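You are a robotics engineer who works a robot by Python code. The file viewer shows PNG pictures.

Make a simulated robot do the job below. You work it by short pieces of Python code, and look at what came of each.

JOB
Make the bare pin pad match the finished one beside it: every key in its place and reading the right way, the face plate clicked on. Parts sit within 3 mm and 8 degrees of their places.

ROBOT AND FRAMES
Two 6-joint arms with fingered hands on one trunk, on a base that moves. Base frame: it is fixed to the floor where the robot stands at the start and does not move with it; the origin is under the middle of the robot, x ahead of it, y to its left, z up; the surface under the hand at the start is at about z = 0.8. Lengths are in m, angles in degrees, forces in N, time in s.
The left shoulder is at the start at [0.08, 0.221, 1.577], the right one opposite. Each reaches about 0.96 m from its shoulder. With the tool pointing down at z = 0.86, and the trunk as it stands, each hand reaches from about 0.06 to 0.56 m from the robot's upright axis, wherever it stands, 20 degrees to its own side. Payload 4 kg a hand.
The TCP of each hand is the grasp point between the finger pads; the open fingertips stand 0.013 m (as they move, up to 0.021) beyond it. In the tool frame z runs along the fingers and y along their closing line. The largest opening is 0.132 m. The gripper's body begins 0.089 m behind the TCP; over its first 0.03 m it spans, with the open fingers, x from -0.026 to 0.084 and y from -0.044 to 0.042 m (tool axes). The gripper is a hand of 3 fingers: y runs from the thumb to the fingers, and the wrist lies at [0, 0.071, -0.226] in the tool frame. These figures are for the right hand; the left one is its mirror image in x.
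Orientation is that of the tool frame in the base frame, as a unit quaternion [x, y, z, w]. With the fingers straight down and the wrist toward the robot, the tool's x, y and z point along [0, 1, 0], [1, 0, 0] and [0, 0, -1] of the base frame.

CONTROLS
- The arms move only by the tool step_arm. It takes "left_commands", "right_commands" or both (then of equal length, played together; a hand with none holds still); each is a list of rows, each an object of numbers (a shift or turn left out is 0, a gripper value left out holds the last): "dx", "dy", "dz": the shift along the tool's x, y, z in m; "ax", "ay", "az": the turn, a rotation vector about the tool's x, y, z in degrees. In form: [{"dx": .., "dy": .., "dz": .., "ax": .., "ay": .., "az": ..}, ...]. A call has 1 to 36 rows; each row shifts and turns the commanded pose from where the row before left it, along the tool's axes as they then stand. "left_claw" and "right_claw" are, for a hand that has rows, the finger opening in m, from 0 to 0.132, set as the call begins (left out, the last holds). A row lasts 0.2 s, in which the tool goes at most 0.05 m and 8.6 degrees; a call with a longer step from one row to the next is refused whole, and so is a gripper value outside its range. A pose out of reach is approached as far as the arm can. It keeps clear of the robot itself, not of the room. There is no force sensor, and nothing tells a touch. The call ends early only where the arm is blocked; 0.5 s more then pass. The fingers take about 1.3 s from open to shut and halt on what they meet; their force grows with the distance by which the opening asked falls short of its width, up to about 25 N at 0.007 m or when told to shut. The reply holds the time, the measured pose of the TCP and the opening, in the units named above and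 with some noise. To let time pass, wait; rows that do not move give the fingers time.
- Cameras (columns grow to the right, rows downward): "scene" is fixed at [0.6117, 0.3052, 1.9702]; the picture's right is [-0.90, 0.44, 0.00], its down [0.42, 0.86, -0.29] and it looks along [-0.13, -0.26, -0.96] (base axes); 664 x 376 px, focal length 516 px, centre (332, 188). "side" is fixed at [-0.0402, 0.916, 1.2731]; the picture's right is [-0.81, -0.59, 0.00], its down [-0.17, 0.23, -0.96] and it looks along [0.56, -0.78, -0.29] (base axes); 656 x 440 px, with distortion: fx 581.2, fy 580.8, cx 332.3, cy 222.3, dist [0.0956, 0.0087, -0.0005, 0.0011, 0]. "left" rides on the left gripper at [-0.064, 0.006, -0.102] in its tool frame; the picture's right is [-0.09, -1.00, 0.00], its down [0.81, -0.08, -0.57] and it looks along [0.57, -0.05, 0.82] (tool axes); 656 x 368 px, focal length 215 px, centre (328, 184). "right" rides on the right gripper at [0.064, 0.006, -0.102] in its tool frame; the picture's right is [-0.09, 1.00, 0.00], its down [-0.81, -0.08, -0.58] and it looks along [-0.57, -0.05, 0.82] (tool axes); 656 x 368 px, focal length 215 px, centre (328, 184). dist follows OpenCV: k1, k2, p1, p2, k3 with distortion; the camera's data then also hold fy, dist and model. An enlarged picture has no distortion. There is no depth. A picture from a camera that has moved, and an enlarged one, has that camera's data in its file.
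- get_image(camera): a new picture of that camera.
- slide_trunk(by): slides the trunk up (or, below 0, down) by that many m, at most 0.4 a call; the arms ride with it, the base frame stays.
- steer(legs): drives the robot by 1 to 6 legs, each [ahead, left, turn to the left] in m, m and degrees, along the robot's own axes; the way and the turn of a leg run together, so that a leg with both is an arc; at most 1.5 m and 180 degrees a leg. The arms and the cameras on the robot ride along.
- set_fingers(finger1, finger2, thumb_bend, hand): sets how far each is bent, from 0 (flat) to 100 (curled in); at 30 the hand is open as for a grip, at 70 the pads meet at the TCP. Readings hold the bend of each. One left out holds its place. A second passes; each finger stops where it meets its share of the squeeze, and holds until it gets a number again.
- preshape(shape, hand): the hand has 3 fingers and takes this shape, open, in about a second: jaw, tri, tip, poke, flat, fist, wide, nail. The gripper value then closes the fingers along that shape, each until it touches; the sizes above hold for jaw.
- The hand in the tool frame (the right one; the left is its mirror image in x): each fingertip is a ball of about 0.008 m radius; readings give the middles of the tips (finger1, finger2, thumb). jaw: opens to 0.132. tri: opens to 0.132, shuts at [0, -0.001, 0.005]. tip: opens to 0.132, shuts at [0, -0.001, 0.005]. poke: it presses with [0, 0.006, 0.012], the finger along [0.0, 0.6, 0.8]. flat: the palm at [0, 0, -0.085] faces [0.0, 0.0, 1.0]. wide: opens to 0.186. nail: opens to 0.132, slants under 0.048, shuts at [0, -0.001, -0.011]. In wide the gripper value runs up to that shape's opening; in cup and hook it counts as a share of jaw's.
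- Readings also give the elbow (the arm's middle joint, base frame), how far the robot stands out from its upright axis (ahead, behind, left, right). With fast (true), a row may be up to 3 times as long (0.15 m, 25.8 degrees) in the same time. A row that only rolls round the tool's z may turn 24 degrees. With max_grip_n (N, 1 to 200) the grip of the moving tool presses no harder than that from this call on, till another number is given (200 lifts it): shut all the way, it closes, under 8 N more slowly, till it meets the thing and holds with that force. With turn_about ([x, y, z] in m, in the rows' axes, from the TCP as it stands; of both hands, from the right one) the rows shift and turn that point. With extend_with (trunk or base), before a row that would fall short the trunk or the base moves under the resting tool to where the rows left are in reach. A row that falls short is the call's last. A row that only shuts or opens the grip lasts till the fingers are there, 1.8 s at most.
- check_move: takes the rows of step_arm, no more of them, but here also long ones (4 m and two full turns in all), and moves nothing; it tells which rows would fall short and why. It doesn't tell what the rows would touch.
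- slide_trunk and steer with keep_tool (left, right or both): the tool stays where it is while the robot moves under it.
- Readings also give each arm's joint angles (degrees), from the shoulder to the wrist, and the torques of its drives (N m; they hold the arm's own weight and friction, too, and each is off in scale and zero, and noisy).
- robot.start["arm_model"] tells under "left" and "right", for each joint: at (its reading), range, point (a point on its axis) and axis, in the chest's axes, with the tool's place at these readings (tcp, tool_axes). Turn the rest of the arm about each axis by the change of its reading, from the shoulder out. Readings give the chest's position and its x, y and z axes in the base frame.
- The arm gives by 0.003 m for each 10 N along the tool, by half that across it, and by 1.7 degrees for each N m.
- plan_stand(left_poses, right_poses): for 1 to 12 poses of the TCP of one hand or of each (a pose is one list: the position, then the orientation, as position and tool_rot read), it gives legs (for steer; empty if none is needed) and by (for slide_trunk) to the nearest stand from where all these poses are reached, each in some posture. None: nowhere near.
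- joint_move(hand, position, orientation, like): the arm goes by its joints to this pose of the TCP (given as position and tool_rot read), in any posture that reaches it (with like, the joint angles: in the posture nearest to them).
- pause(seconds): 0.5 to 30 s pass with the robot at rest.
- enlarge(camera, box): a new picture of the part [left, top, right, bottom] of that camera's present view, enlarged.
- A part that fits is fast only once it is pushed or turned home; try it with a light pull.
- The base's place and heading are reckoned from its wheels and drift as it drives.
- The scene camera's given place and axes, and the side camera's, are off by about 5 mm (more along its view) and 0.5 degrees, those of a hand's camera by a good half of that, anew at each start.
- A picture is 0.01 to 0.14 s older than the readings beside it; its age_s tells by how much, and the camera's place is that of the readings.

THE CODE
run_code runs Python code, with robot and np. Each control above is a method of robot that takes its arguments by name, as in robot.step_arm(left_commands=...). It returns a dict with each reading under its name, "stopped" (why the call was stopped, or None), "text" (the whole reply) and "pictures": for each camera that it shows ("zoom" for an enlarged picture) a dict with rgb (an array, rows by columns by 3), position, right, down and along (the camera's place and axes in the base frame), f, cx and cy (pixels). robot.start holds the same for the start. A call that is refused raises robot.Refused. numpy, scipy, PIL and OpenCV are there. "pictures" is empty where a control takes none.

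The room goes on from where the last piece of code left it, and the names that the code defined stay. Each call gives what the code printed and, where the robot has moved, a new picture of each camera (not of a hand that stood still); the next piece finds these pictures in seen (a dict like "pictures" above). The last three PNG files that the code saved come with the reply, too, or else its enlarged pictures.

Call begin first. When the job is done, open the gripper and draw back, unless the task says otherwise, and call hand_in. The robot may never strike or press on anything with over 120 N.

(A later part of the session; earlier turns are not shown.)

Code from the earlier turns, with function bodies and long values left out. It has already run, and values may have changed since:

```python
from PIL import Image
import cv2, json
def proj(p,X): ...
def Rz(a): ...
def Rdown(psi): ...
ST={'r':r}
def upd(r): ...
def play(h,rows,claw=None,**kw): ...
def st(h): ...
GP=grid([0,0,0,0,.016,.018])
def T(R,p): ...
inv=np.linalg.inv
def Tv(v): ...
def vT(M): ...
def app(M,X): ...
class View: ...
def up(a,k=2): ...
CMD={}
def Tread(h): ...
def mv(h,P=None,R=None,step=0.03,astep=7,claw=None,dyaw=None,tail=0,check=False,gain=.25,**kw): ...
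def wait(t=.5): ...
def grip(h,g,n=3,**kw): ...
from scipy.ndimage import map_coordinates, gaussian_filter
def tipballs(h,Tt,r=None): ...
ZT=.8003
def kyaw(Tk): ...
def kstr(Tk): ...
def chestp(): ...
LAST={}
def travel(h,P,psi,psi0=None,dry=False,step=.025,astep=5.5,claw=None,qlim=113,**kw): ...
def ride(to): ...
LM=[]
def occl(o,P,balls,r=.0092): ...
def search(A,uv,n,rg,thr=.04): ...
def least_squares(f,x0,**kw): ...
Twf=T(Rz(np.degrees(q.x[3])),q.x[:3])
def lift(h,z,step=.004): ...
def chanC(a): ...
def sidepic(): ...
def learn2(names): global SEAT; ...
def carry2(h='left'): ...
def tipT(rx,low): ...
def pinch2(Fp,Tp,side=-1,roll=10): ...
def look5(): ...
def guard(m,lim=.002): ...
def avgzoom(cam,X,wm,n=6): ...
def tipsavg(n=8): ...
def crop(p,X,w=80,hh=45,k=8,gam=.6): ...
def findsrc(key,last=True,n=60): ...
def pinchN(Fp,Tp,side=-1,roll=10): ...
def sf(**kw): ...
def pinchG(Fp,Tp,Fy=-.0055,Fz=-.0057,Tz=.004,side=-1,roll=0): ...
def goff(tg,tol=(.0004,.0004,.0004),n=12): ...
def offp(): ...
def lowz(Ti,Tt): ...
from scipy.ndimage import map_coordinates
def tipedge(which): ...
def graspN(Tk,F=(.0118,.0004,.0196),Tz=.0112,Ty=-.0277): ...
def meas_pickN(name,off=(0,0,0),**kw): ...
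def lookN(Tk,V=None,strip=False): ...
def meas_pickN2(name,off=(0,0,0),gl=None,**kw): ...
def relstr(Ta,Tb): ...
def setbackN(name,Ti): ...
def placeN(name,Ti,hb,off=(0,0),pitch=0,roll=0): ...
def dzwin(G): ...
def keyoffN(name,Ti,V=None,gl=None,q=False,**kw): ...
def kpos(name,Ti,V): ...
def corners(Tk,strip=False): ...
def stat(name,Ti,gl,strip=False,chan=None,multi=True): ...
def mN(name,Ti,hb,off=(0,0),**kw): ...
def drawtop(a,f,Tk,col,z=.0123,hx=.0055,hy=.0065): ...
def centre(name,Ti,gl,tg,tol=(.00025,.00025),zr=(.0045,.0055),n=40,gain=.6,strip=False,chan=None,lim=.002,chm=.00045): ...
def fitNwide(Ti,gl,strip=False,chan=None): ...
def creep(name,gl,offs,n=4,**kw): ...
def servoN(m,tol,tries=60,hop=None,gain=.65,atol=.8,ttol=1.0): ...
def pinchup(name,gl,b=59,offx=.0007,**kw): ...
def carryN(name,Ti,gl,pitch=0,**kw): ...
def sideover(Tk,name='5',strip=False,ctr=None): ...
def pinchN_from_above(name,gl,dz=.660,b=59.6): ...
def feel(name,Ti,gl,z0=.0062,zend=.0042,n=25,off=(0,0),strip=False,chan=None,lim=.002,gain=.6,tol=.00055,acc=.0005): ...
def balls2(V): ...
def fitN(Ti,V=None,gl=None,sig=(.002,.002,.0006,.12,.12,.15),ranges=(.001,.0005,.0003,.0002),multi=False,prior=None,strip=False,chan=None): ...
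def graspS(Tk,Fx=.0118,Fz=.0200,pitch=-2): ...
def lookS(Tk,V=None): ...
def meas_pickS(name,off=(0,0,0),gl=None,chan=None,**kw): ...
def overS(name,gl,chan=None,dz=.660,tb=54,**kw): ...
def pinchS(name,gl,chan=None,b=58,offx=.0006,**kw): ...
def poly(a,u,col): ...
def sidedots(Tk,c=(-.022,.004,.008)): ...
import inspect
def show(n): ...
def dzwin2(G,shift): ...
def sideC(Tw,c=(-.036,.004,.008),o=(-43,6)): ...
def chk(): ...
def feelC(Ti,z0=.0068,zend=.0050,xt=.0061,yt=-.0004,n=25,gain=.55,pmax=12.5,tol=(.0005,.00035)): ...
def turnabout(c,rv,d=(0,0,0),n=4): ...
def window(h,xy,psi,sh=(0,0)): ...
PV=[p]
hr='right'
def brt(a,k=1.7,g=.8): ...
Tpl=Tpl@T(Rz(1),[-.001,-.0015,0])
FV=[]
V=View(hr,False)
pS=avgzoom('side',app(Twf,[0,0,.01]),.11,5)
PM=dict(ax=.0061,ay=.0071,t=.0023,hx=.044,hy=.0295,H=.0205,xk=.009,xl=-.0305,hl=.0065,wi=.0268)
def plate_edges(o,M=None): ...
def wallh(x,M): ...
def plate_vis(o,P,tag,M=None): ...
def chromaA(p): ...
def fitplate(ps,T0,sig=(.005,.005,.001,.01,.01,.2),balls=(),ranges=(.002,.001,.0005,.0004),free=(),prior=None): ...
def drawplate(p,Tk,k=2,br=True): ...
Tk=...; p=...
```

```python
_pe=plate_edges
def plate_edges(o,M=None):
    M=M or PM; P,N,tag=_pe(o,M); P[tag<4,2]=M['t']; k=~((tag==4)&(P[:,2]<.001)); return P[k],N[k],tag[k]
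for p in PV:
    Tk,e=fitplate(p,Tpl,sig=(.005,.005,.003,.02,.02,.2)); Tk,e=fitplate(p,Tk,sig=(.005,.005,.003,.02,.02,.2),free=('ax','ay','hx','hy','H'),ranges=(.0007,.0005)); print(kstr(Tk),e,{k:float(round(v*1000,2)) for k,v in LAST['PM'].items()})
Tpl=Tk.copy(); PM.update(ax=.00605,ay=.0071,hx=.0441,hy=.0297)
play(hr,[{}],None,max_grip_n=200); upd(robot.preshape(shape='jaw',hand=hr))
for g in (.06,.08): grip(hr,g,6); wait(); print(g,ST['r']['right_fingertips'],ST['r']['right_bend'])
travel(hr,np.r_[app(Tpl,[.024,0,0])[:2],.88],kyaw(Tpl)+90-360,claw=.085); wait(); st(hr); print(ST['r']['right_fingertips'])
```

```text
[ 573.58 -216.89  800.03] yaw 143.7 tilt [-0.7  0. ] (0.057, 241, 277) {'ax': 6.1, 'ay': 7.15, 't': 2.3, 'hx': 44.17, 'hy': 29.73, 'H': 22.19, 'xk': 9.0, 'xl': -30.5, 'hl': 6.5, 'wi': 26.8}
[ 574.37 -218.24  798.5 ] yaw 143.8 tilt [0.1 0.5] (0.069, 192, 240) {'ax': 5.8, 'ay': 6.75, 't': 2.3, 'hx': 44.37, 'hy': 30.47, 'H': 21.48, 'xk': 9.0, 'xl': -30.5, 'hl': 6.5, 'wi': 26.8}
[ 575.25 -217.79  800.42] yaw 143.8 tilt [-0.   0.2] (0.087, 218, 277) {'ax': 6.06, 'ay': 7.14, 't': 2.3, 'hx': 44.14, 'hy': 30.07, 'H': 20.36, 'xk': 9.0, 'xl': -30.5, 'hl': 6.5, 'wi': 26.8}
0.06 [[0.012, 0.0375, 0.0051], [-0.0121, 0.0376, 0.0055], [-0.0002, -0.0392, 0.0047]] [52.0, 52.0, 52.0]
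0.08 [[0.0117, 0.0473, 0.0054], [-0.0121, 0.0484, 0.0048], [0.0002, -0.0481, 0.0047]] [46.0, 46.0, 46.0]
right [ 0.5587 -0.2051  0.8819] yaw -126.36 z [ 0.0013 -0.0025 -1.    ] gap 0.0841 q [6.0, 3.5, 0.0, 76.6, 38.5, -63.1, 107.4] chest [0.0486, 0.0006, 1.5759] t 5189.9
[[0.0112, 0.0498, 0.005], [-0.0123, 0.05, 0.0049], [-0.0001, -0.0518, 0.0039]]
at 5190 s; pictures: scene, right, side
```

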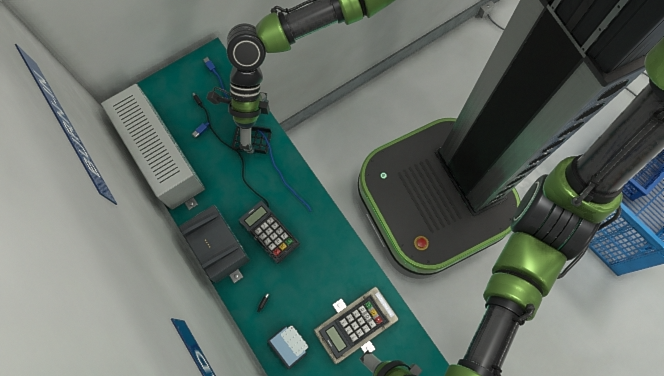

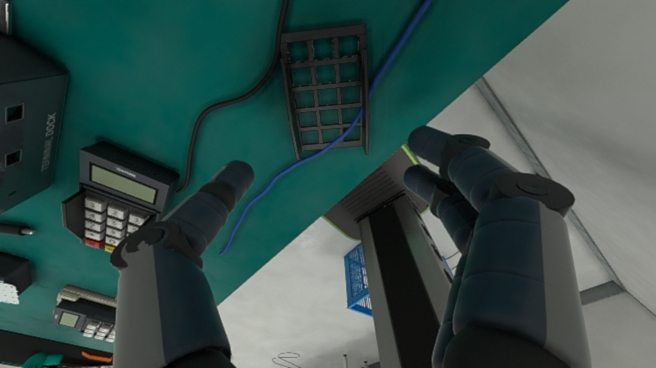

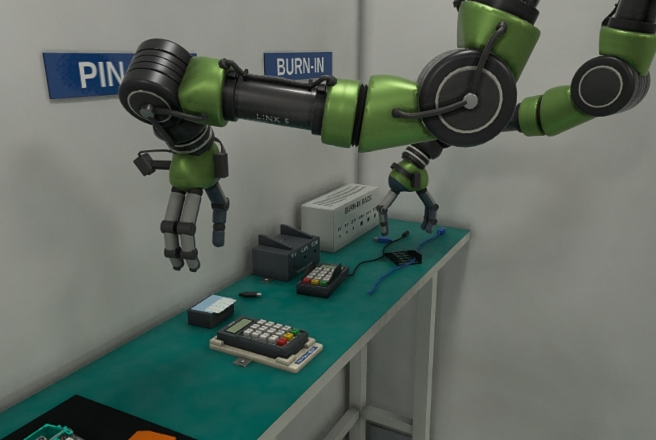

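```python
def seeplate(hh,T0,sig=(.005,.005,.001,.005,.005,.2),V=None,wm=.2,**kw):
    V=V or View(hh,False); p=V.z(app(T0,[-.008,0,.005]),wm); Tk,e=fitplate(p,T0,sig=sig,balls=tipballs(hh,V.Tt),**kw); LAST.update(V=V,p=p,e=e); return Tk
def graspP(hh,Tp,gx=.024,gz=.019):
    ps=kyaw(Tp)+(90 if hh=='right' else -90); R_=Rdown(ps); return T(R_,np.r_[app(Tp,[gx,0,0])[:2],Tp[2,3]+gz]+R_@[0,.0008,0])
def goP(hh,dz):
    global Tpl
    Tpl=seeplate(hh,Tpl); G=graspP(hh,Tpl); V=LAST['V']; e=G[:3,3]+[0,0,dz]-V.Tt[:3,3]; print(kstr(Tpl),LAST['e'],'move',np.round(e*1000,1))
    CMD[hh]=Tread(hh); mv(hh,CMD[hh][:3,3]+e,G[:3,:3],step=.008,gain=0,check=True); wait()
goP(hr,.025); goP(hr,.008); goP(hr,0); Tpl=seeplate(hr,Tpl); print(kstr(Tpl),LAST['e'],np.round(app(inv(Tpl)@LAST['V'].Tt,np.array(ST['r']['right_fingertips']))*1000,1)); st(hr)
Image.fromarray(drawplate(LAST['p'],Tpl)).save('m.png'); pS=avgzoom('side',app(Tpl,[0,0,.015]),.11,3); Image.fromarray(up(brt(pS['rgb']),2)).save('a.png')
```

```text
[ 574.32 -217.7   799.66] yaw 143.7 tilt [-0.2  0.1] (0.11, 195, 275) move [ -4.    0.3 -37.7]
[ 574.72 -217.68  799.57] yaw 143.7 tilt [-0.3  0.1] (0.118, 172, 276) move [  0.9  -0.9 -16.4]
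[ 574.23 -217.87  798.92] yaw 143.7 tilt [-0.5  0. ] (0.106, 185, 274) move [ 0.5  0.8 -8.3]
[ 573.59 -217.64  799.83] yaw 144.0 tilt [-0.3  0. ] (0.141, 164, 274) [[ 13.8  50.1  13.2]
 [ 37.3  50.2  13.5]
 [ 24.8 -51.6  14.8]]
right [ 0.5535 -0.2034  0.8186] yaw -126.11 z [ 0.0038  0.0051 -1.    ] gap 0.0841 q [6.1, 7.1, 0.0, 60.7, 43.9, -53.9, 97.7] chest [0.0488, 0.0006, 1.5759] t 5194.9
at 5195 s; pictures: scene, right, side, m.png, a.png
```

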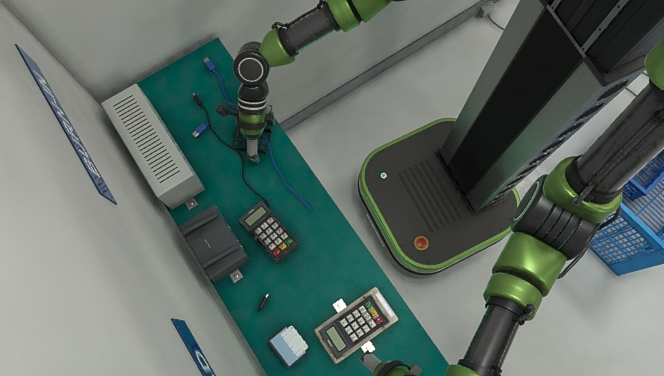

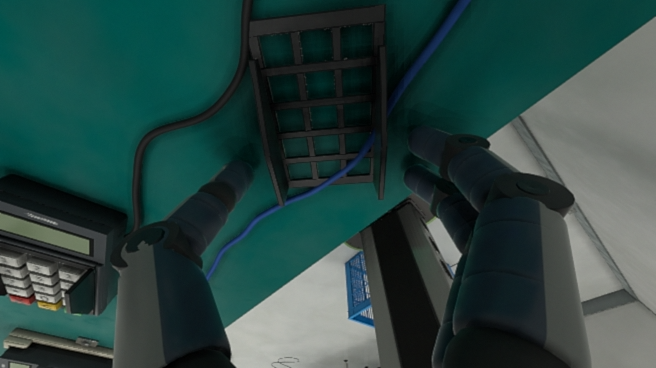

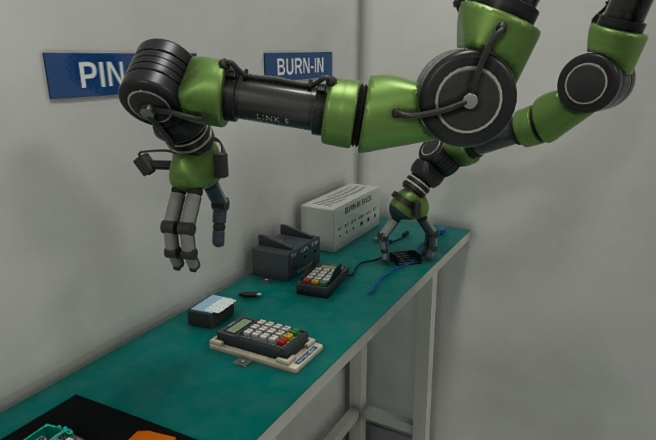

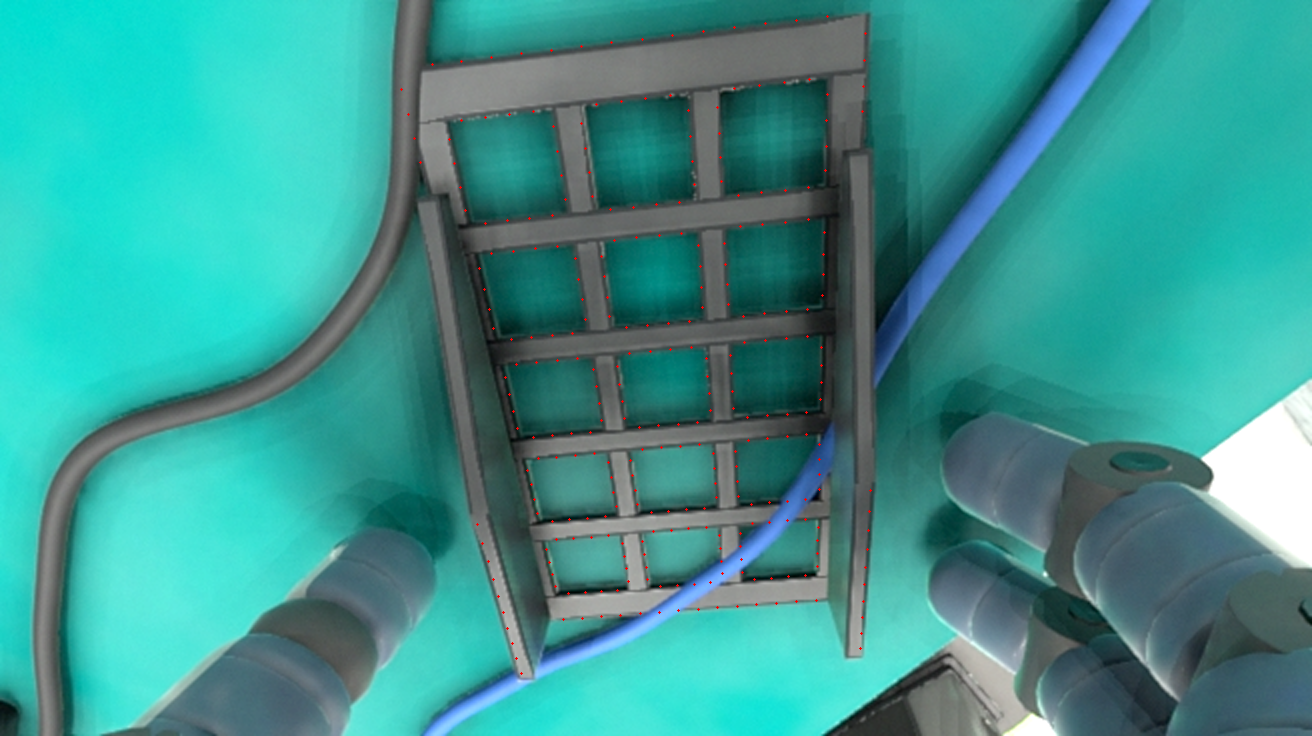

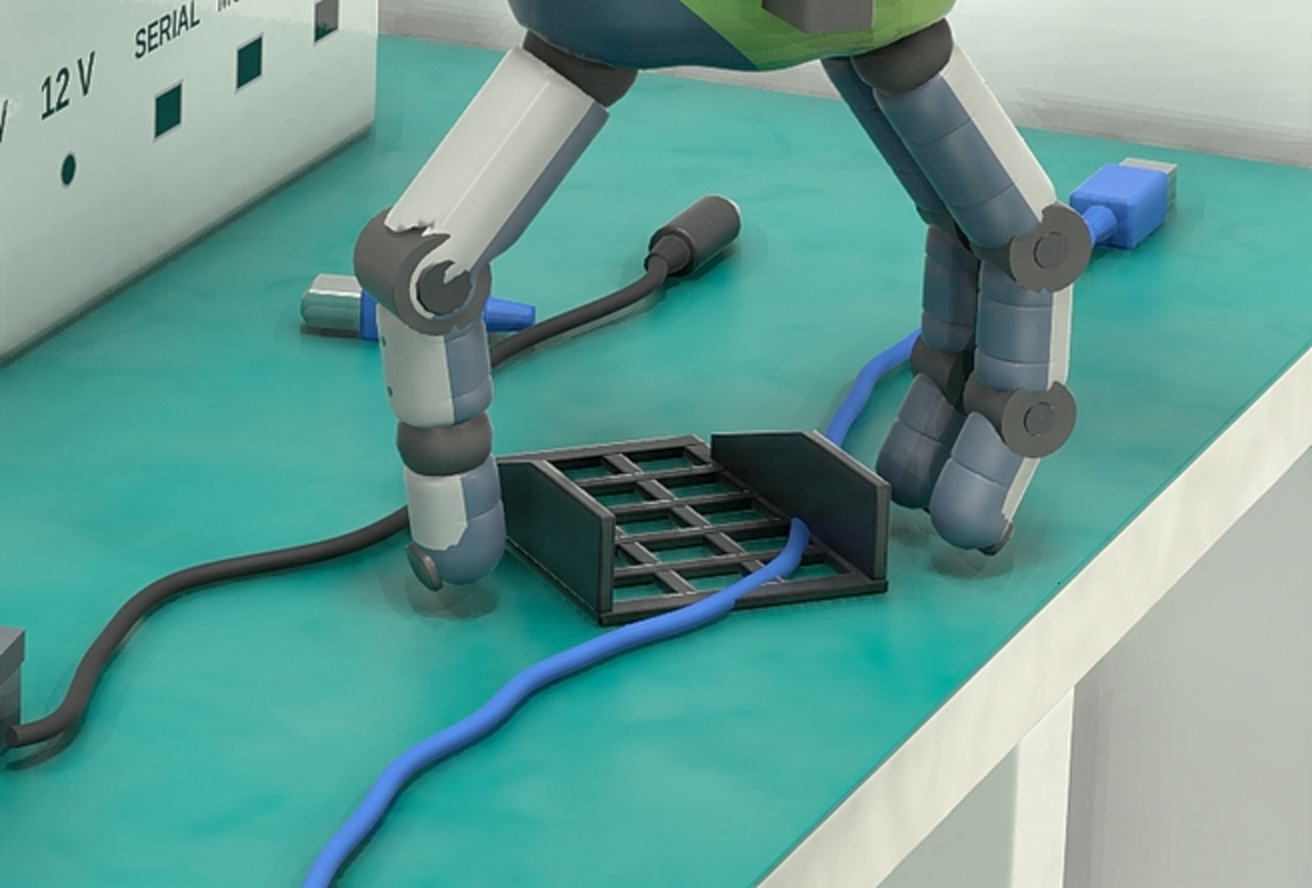

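```python
grip(hr,.066,4,max_grip_n=7); grip(hr,.05,8,max_grip_n=7); wait(); st(hr); print(ST['r']['right_fingertips'])
Tpl=seeplate(hr,Tpl); TiP=inv(LAST['V'].Tt)@Tpl; print(kstr(Tpl),LAST['e'])
CMD[hr]=Tread(hr); lift(hr,CMD[hr][2,3]+.012,step=.002); wait(); V=View(hr,False); Tpl=seeplate(hr,V.Tt@TiP,sig=(.003,.003,.002,.05,.05,.1),V=V); print(kstr(Tpl),LAST['e'],relstr(inv(V.Tt)@Tpl,TiP)); st(hr)
Image.fromarray(drawplate(LAST['p'],Tpl)).save('m.png'); pS=avgzoom('side',app(Tpl,[0,0,.003]),.11,3); Image.fromarray(up(brt(pS['rgb']),2)).save('a.png')
```

```text
right [ 0.5534 -0.2035  0.8186] yaw -126.11 z [ 0.0038  0.0051 -1.    ] gap 0.0563 q [6.1, 7.1, 0.0, 60.7, 43.9, -53.9, 97.7] chest [0.0488, 0.0006, 1.5759] t 5199.4
[[0.0122, 0.036, 0.0053], [-0.0113, 0.0364, 0.0045], [-0.0004, -0.0363, 0.0038]]
[ 573.14 -218.26  800.26] yaw 143.9 tilt [-0.6 -0.1] (0.13, 149, 265)
[ 573.78 -217.49  812.3 ] yaw 144.0 tilt [-0.9 -0.3] (0.115, 155, 275) top [0.02 0.09 0.42] bot [-0.01  0.01  0.42] rot [-0.3  0.1  0. ]
right [ 0.5544 -0.2024  0.8296] yaw -126.11 z [ 0.0038  0.0051 -1.    ] gap 0.0563 q [6.0, 6.0, 0.0, 64.4, 42.7, -55.7, 99.9] chest [0.0488, 0.0006, 1.5759] t 5201.5
at 5202 s; pictures: scene, right, side, m.png, a.png
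```

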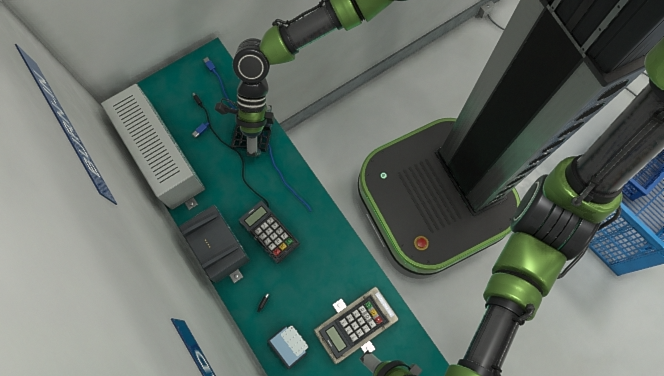

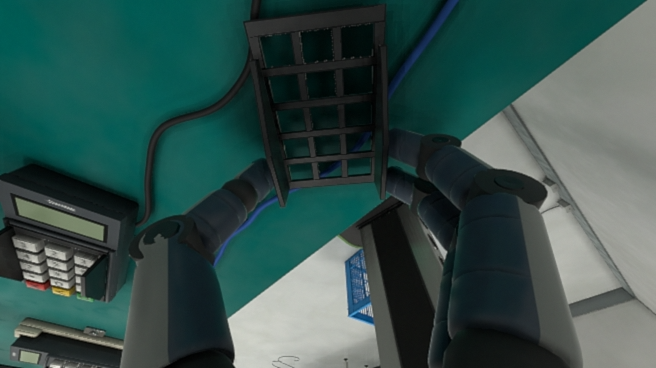

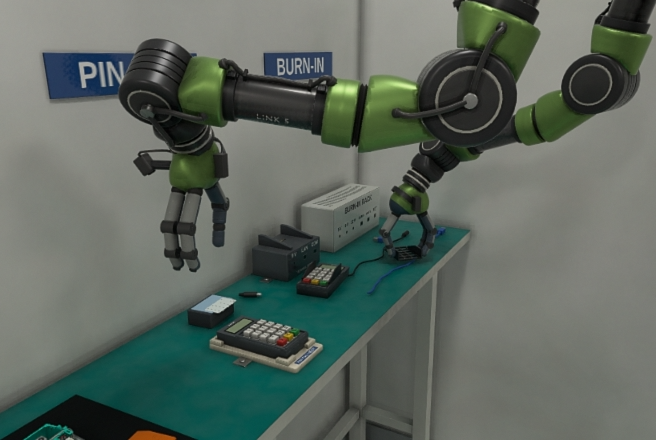

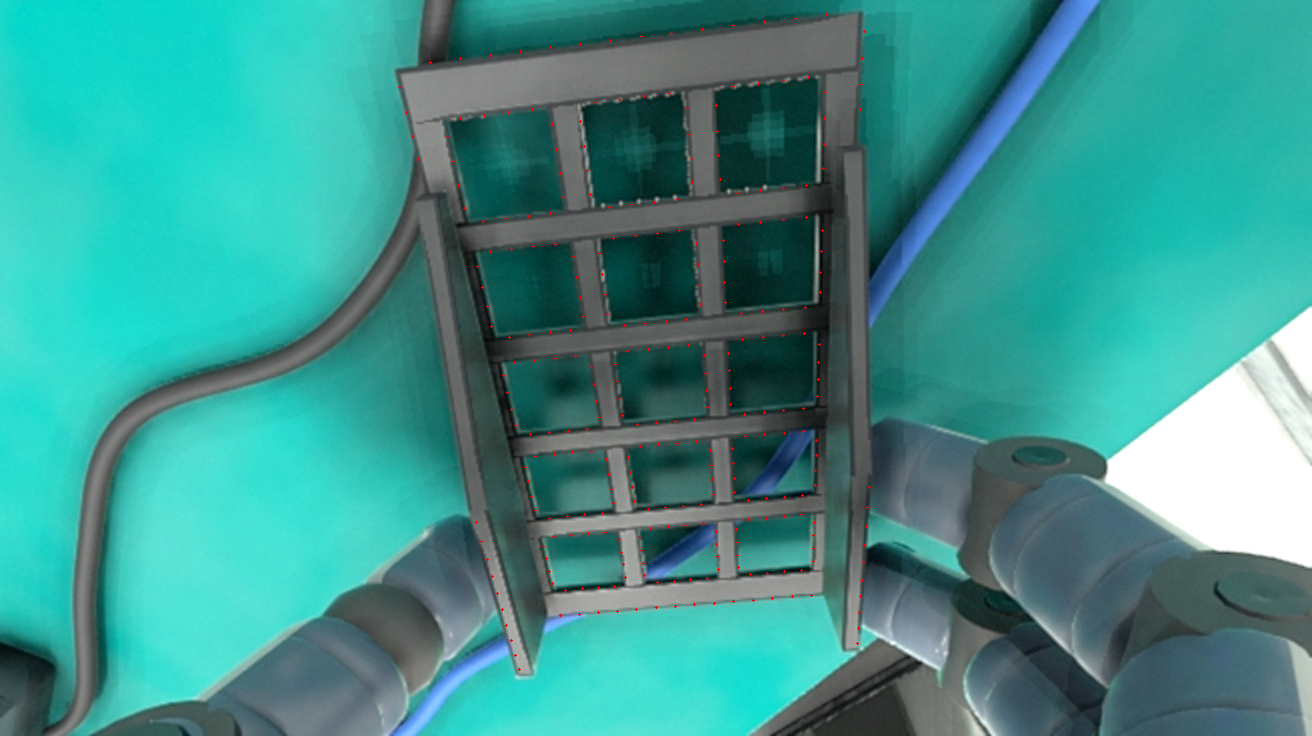

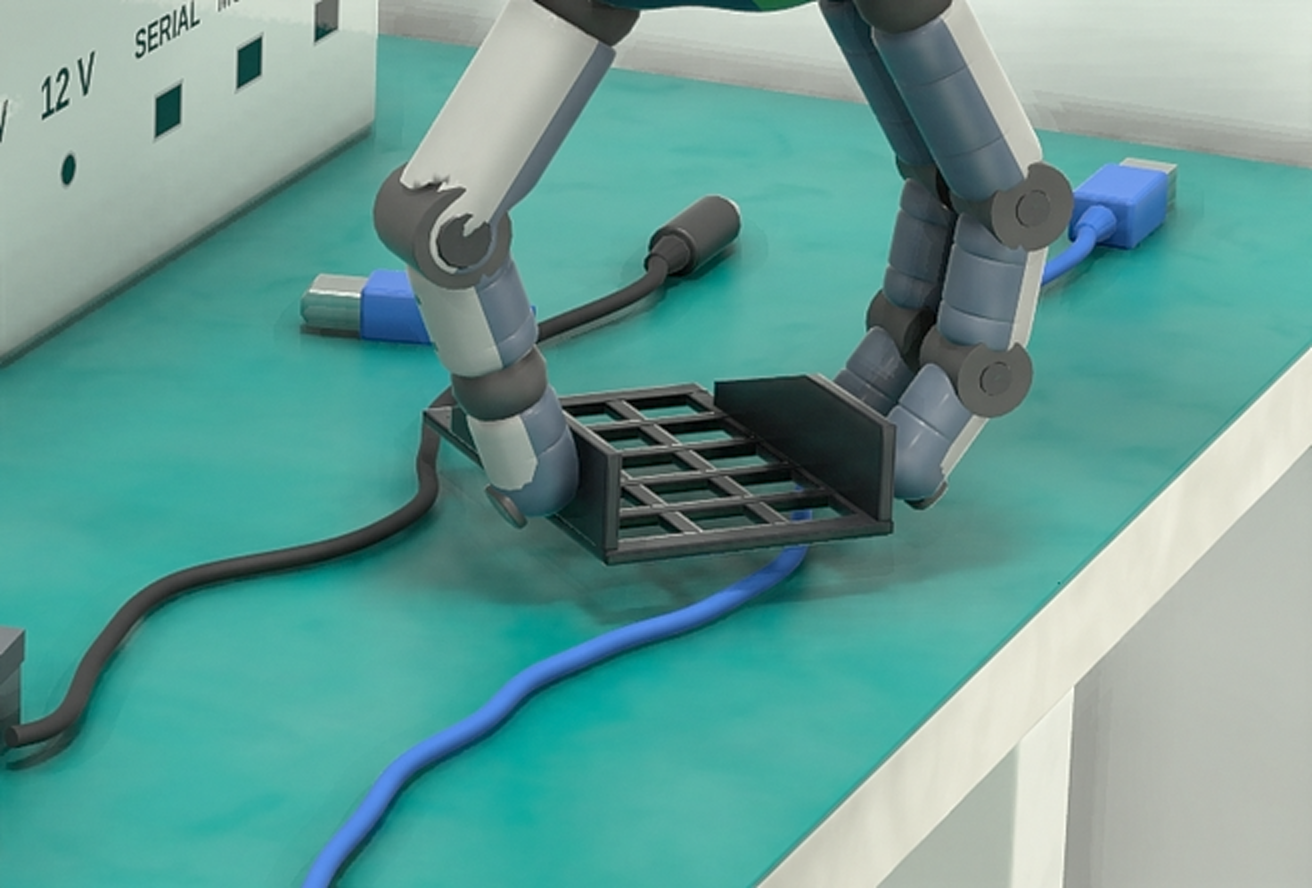

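```python
TiP=inv(V.Tt)@Tpl
lift(hr,.87,step=.008); lift(hr,.955,step=.02); ride(1.51); wait(); CMD[hr]=Tread(hr); print(window(hr,(.521,.15),-90))
travel(hr,[.521,.15,.89],-90,step=.02); wait(); lift(hr,.835,step=.01); wait(); st(hr); st('left')
V=View(hr,False); Tpl=seeplate(hr,V.Tt@TiP,sig=(.003,.003,.002,.05,.05,.1),V=V); print(kstr(Tpl),LAST['e'],relstr(inv(V.Tt)@Tpl,TiP))
```

```text
(0.45, 0.74)
right [0.5203 0.1501 0.8335] yaw -90.23 z [ 0.002 -0.004 -1.   ] gap 0.0563 q [-37.4, 20.7, 0.0, 56.5, 37.4, -56.4, 112.1] chest [0.0502, 0.0022, 1.5124] t 5213.2
left [0.5466 0.4034 0.9399] yaw 110.04 z [ 0.0007 -0.0039 -1.    ] gap 0.0758 q [32.0, 13.3, 0.0, 85.1, 40.6, -104.0, 86.1] chest [0.0502, 0.0022, 1.5124] t 5213.2
[545.29 149.3  816.61] yaw 179.8 tilt [-0.7 -0.4] (0.109, 169, 288) top [-0.01 -0.18 -0.07] bot [-0.   -0.22 -0.07] rot [-0.2 -0.1 -0.1]
at 5213 s; pictures: scene, right, left, side, 16599_zoom.png
```

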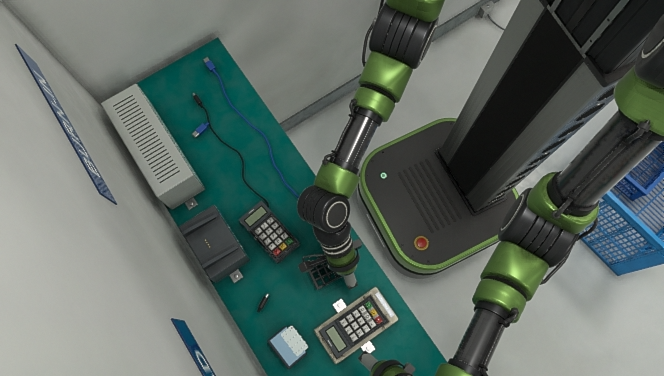

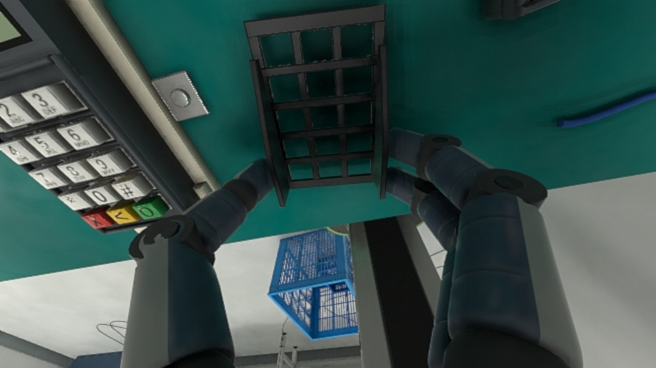

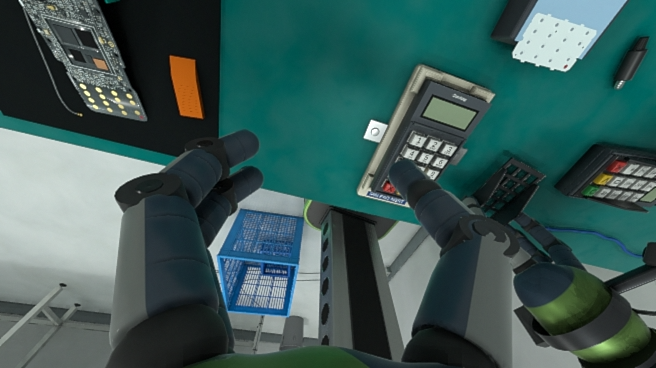

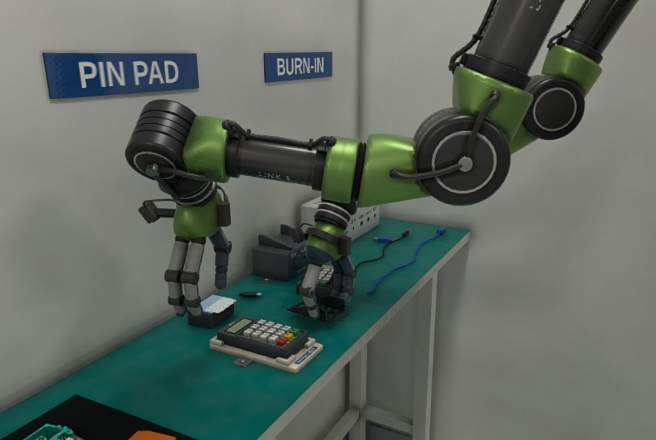

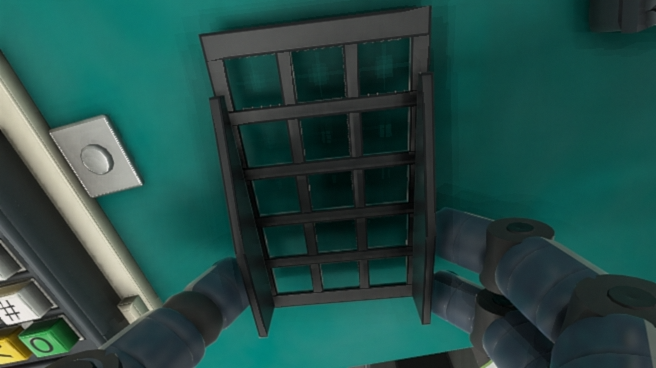

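```python
CMD[hr]=Tread(hr); mv(hr,[.521,.141,.824],step=.004,gain=0); wait(); V=View(hr,False); z=(V.Tt@TiP)[2,3]; print(z)
CMD[hr]=Tread(hr); lift(hr,CMD[hr][2,3]-(z-ZT)+.0002,step=.0015); wait(); st(hr)
grip(hr,.08,5); wait(); V=View(hr,False); Tpl=seeplate(hr,V.Tt@TiP,V=V); print(kstr(Tpl),LAST['e'])
CMD[hr]=Tread(hr); lift(hr,.86,step=.008); lift(hr,.93,step=.02); travel(hr,[.57,-.28,chestp()[2]-.54],-120,claw=.06); wait(); st(hr)
```

```text
0.8078415490723747
right [0.5202 0.1414 0.8179] yaw -90.23 z [ 0.002 -0.004 -1.   ] gap 0.056 q [-36.6, 21.1, 0.0, 52.9, 38.9, -54.4, 108.9] chest [0.0485, 0.0019, 1.5105] t 5216.9
[546.14 141.63 800.29] yaw 179.7 tilt [-0.6 -0.3] (0.15, 164, 295)
right [ 0.5724 -0.2818  0.9664] yaw -119.55 z [-0.0004  0.0063 -1.    ] gap 0.0593 q [17.0, 7.5, 0.0, 96.8, 39.3, -92.9, 108.7] chest [0.0487, 0.0003, 1.5094] t 5227.3
at 5227 s; pictures: scene, right, side, 16609_zoom.png
```

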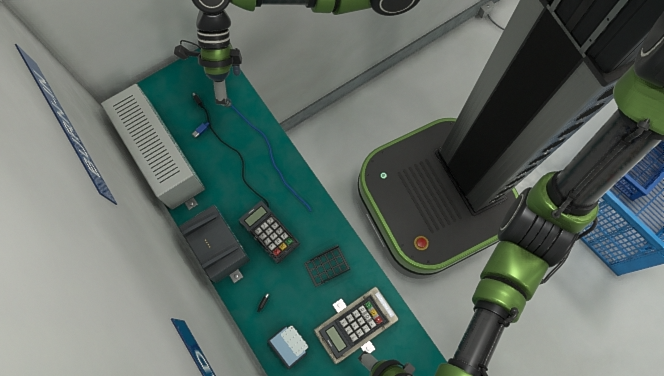

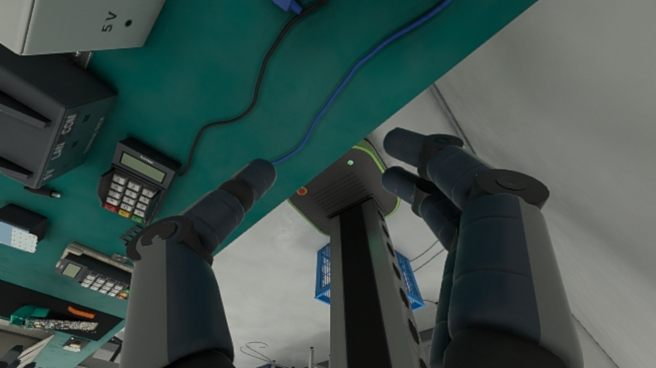

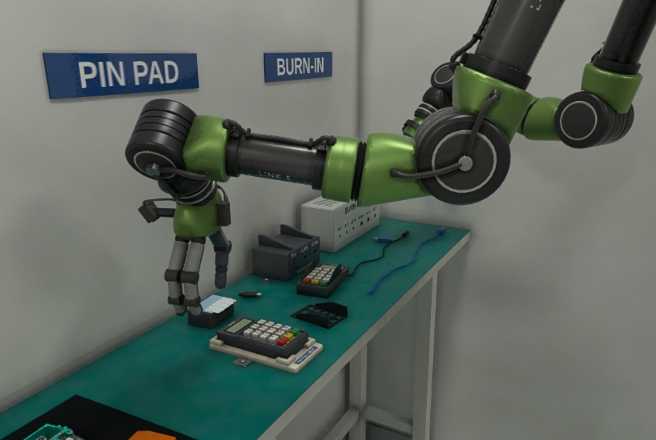

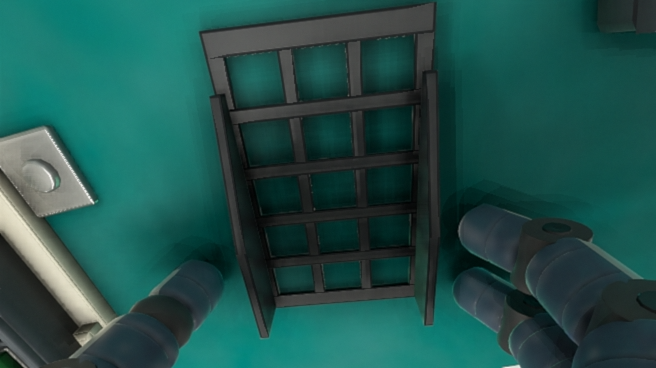

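```python
h='left'; play(h,[{}],None,max_grip_n=200); upd(robot.preshape(shape='jaw',hand=h)); grip(h,.082,4); CMD[h]=Tread(h)
travel(h,np.r_[app(Tpl,[.0245,0,0])[:2],.90],kyaw(Tpl)%360-90); wait(); lift(h,.865,step=.01); wait()
def graspP(hh,Tp,gx=.0245,gz=.022):
    ps=kyaw(Tp)+(90 if hh=='right' else -90); R_=Rdown(ps); return T(R_,np.r_[app(Tp,[gx,0,0])[:2],Tp[2,3]+gz]+R_@[0,.0005,0])
Tpl=seeplate(h,Tpl,ranges=(.003,.002,.001,.0005)); goP(h,.02); goP(h,.007); goP(h,0); Tpl=seeplate(h,Tpl); print(kstr(Tpl),LAST['e'],np.round(app(inv(Tpl)@LAST['V'].Tt,np.array(ST['r']['left_fingertips']))*1000,1)); st(h)
Image.fromarray(drawplate(LAST['p'],Tpl,br=False)).save('m.png'); pS=avgzoom('side',app(Tpl,[0,0,.015]),.11,3); Image.fromarray(up(brt(pS['rgb']),2)).save('a.png')
```

```text
[545.47 140.47 799.6 ] yaw -179.4 tilt [-0.7 -0.3] (0.111, 178, 296) move [ -0.9   0.3 -23.5]
[546.18 141.24 800.37] yaw -179.4 tilt [-0.6 -0.2] (0.113, 181, 296) move [  0.3  -0.5 -13.9]
[546.23 141.87 799.21] yaw -179.2 tilt [-0.6 -0.1] (0.112, 176, 296) move [ 1.1  0.5 -5.7]
[545.45 140.99 799.09] yaw -179.2 tilt [-0.5  0. ] (0.113, 174, 296) [[ 11.2 -48.4  16.1]
 [ 34.8 -48.9  15.4]
 [ 23.4  49.3  17.6]]
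left [0.5218 0.1406 0.8215] yaw 90.57 z [ 0.006  0.002 -1.   ] gap 0.0826 q [-1.4, 3.6, 0.0, 77.4, 40.3, -81.5, 85.3] chest [0.0486, -0.0009, 1.5108] t 5239.6
at 5240 s; pictures: scene, left, side, m.png, a.png
```

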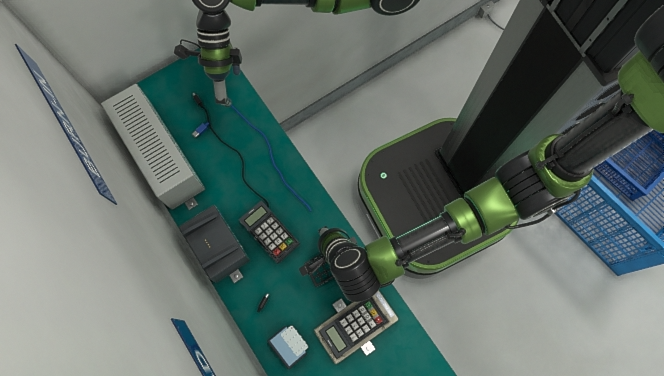

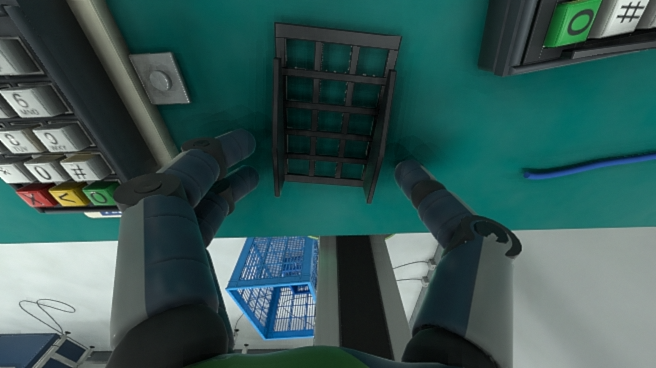

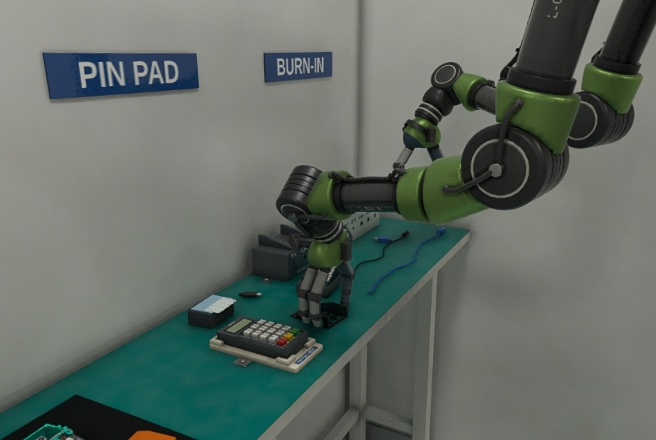

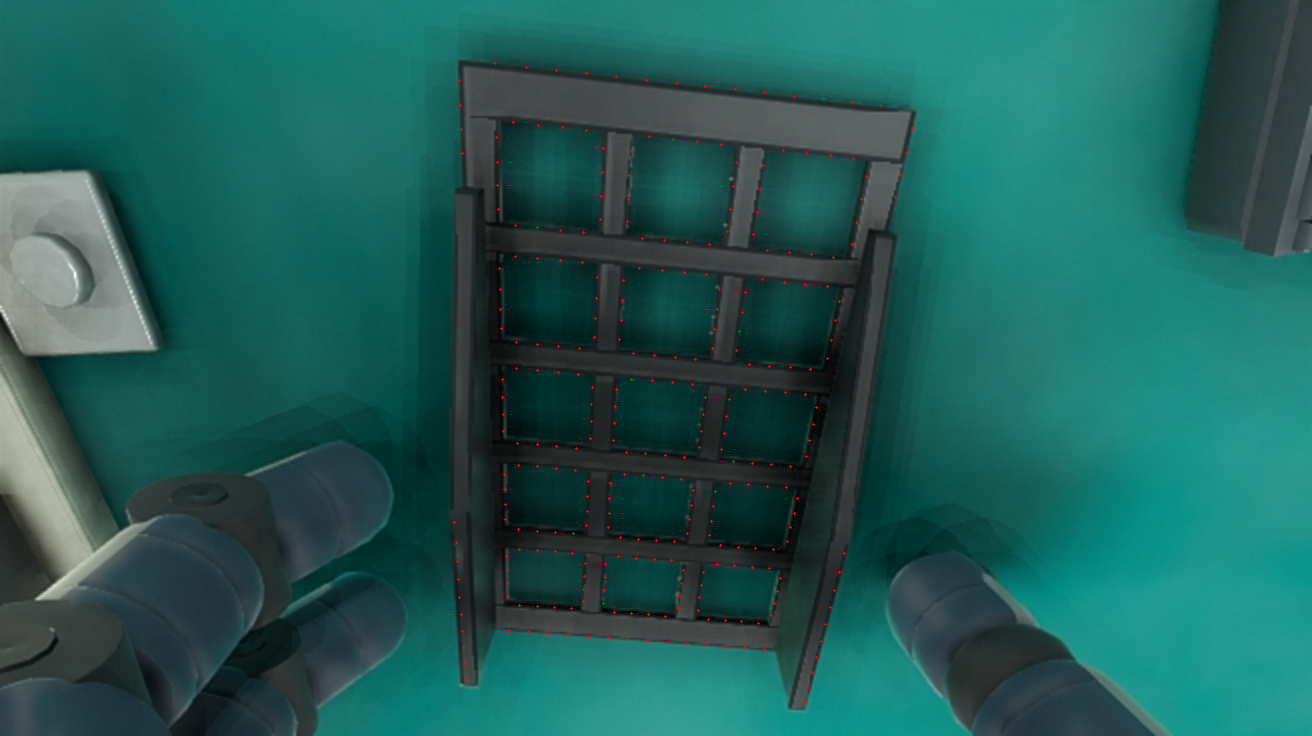

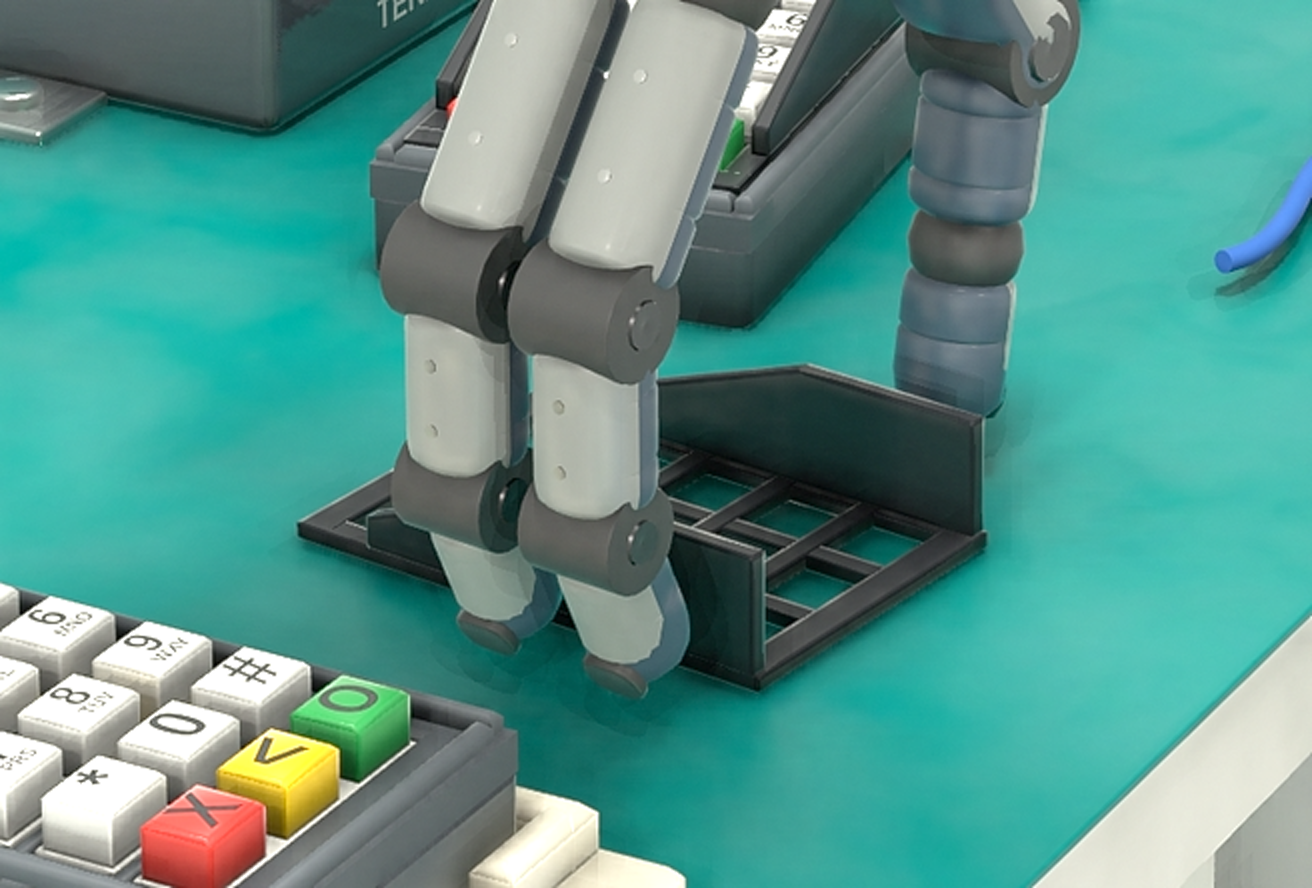

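```python
p0=LAST['p']; V0=LAST['V']; T0=T(Rz(kyaw(Tpl)),Tpl[:3,3])
Tk,e=fitplate(p0,T0,sig=(.005,.005,.003,.02,.02,.2),free=('ax','ay','hx','hy','H'),ranges=(.001,.0007,.0005)); print(kstr(Tk),e,{k:float(round(v*1000,2)) for k,v in LAST['PM'].items()})
PM.update(H=.022,hy=.0299)
Tpl=seeplate(h,Tpl,sig=(.005,.005,.003,.02,.02,.2)); print(kstr(Tpl),LAST['e'])
grip(h,.066,4,max_grip_n=7); grip(h,.05,8,max_grip_n=7); grip(h,.045,4,max_grip_n=14); wait(); st(h); print(ST['r']['left_fingertips'])
Tpl=seeplate(h,Tpl,sig=(.005,.005,.003,.02,.02,.2)); TiP=inv(LAST['V'].Tt)@Tpl; print(kstr(Tpl),LAST['e']); Tpl_g=Tpl.copy()
CMD[h]=Tread(h); lift(h,CMD[h][2,3]+.012,step=.002); wait(); V=View(h,False); Tpl=seeplate(h,V.Tt@TiP,sig=(.003,.003,.002,.05,.05,.1),V=V); print(kstr(Tpl),LAST['e'],relstr(inv(V.Tt)@Tpl,TiP)); st(h)
Image.fromarray(drawplate(LAST['p'],Tpl,br=False)).save('m.png'); pS=avgzoom('side',app(Tpl,[0,0,.003]),.11,3); Image.fromarray(up(brt(pS['rgb']),2)).save('a.png')
```

```text
[545.45 141.13 798.69] yaw -179.6 tilt [ 0.5 -0.4] (0.127, 209, 296) {'ax': 5.88, 'ay': 6.8, 't': 2.3, 'hx': 43.93, 'hy': 29.96, 'H': 20.58, 'xk': 9.0, 'xl': -30.5, 'hl': 6.5, 'wi': 26.8}
[545.35 141.06 798.72] yaw -179.2 tilt [-0.1  0.2] (0.133, 182, 296)
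left [0.5217 0.1406 0.8214] yaw 90.57 z [ 0.006  0.002 -1.   ] gap 0.0552 q [-1.4, 3.6, 0.0, 77.4, 40.3, -81.5, 85.3] chest [0.0486, -0.0009, 1.5108] t 5244.8
[[-0.012, 0.0361, 0.0048], [0.0115, 0.0363, 0.0053], [0.0, -0.0357, 0.0035]]
[545.32 141.08 799.88] yaw -179.2 tilt [-0.3  0.6] (0.107, 165, 287)
[545.   142.35 812.92] yaw -179.2 tilt [-0.9  0.6] (0.085, 170, 287) top [0.04 0.04 0.5 ] bot [-0.08  0.03  0.5 ] rot [-0.   0.5 -0.1]
left [0.5221 0.1429 0.8341] yaw 90.57 z [ 0.006  0.002 -1.   ] gap 0.0552 q [-1.3, 3.0, 0.0, 80.2, 40.1, -83.3, 86.6] chest [0.0486, -0.0009, 1.5108] t 5247.1
at 5247 s; pictures: scene, left, side, m.png, a.png
```

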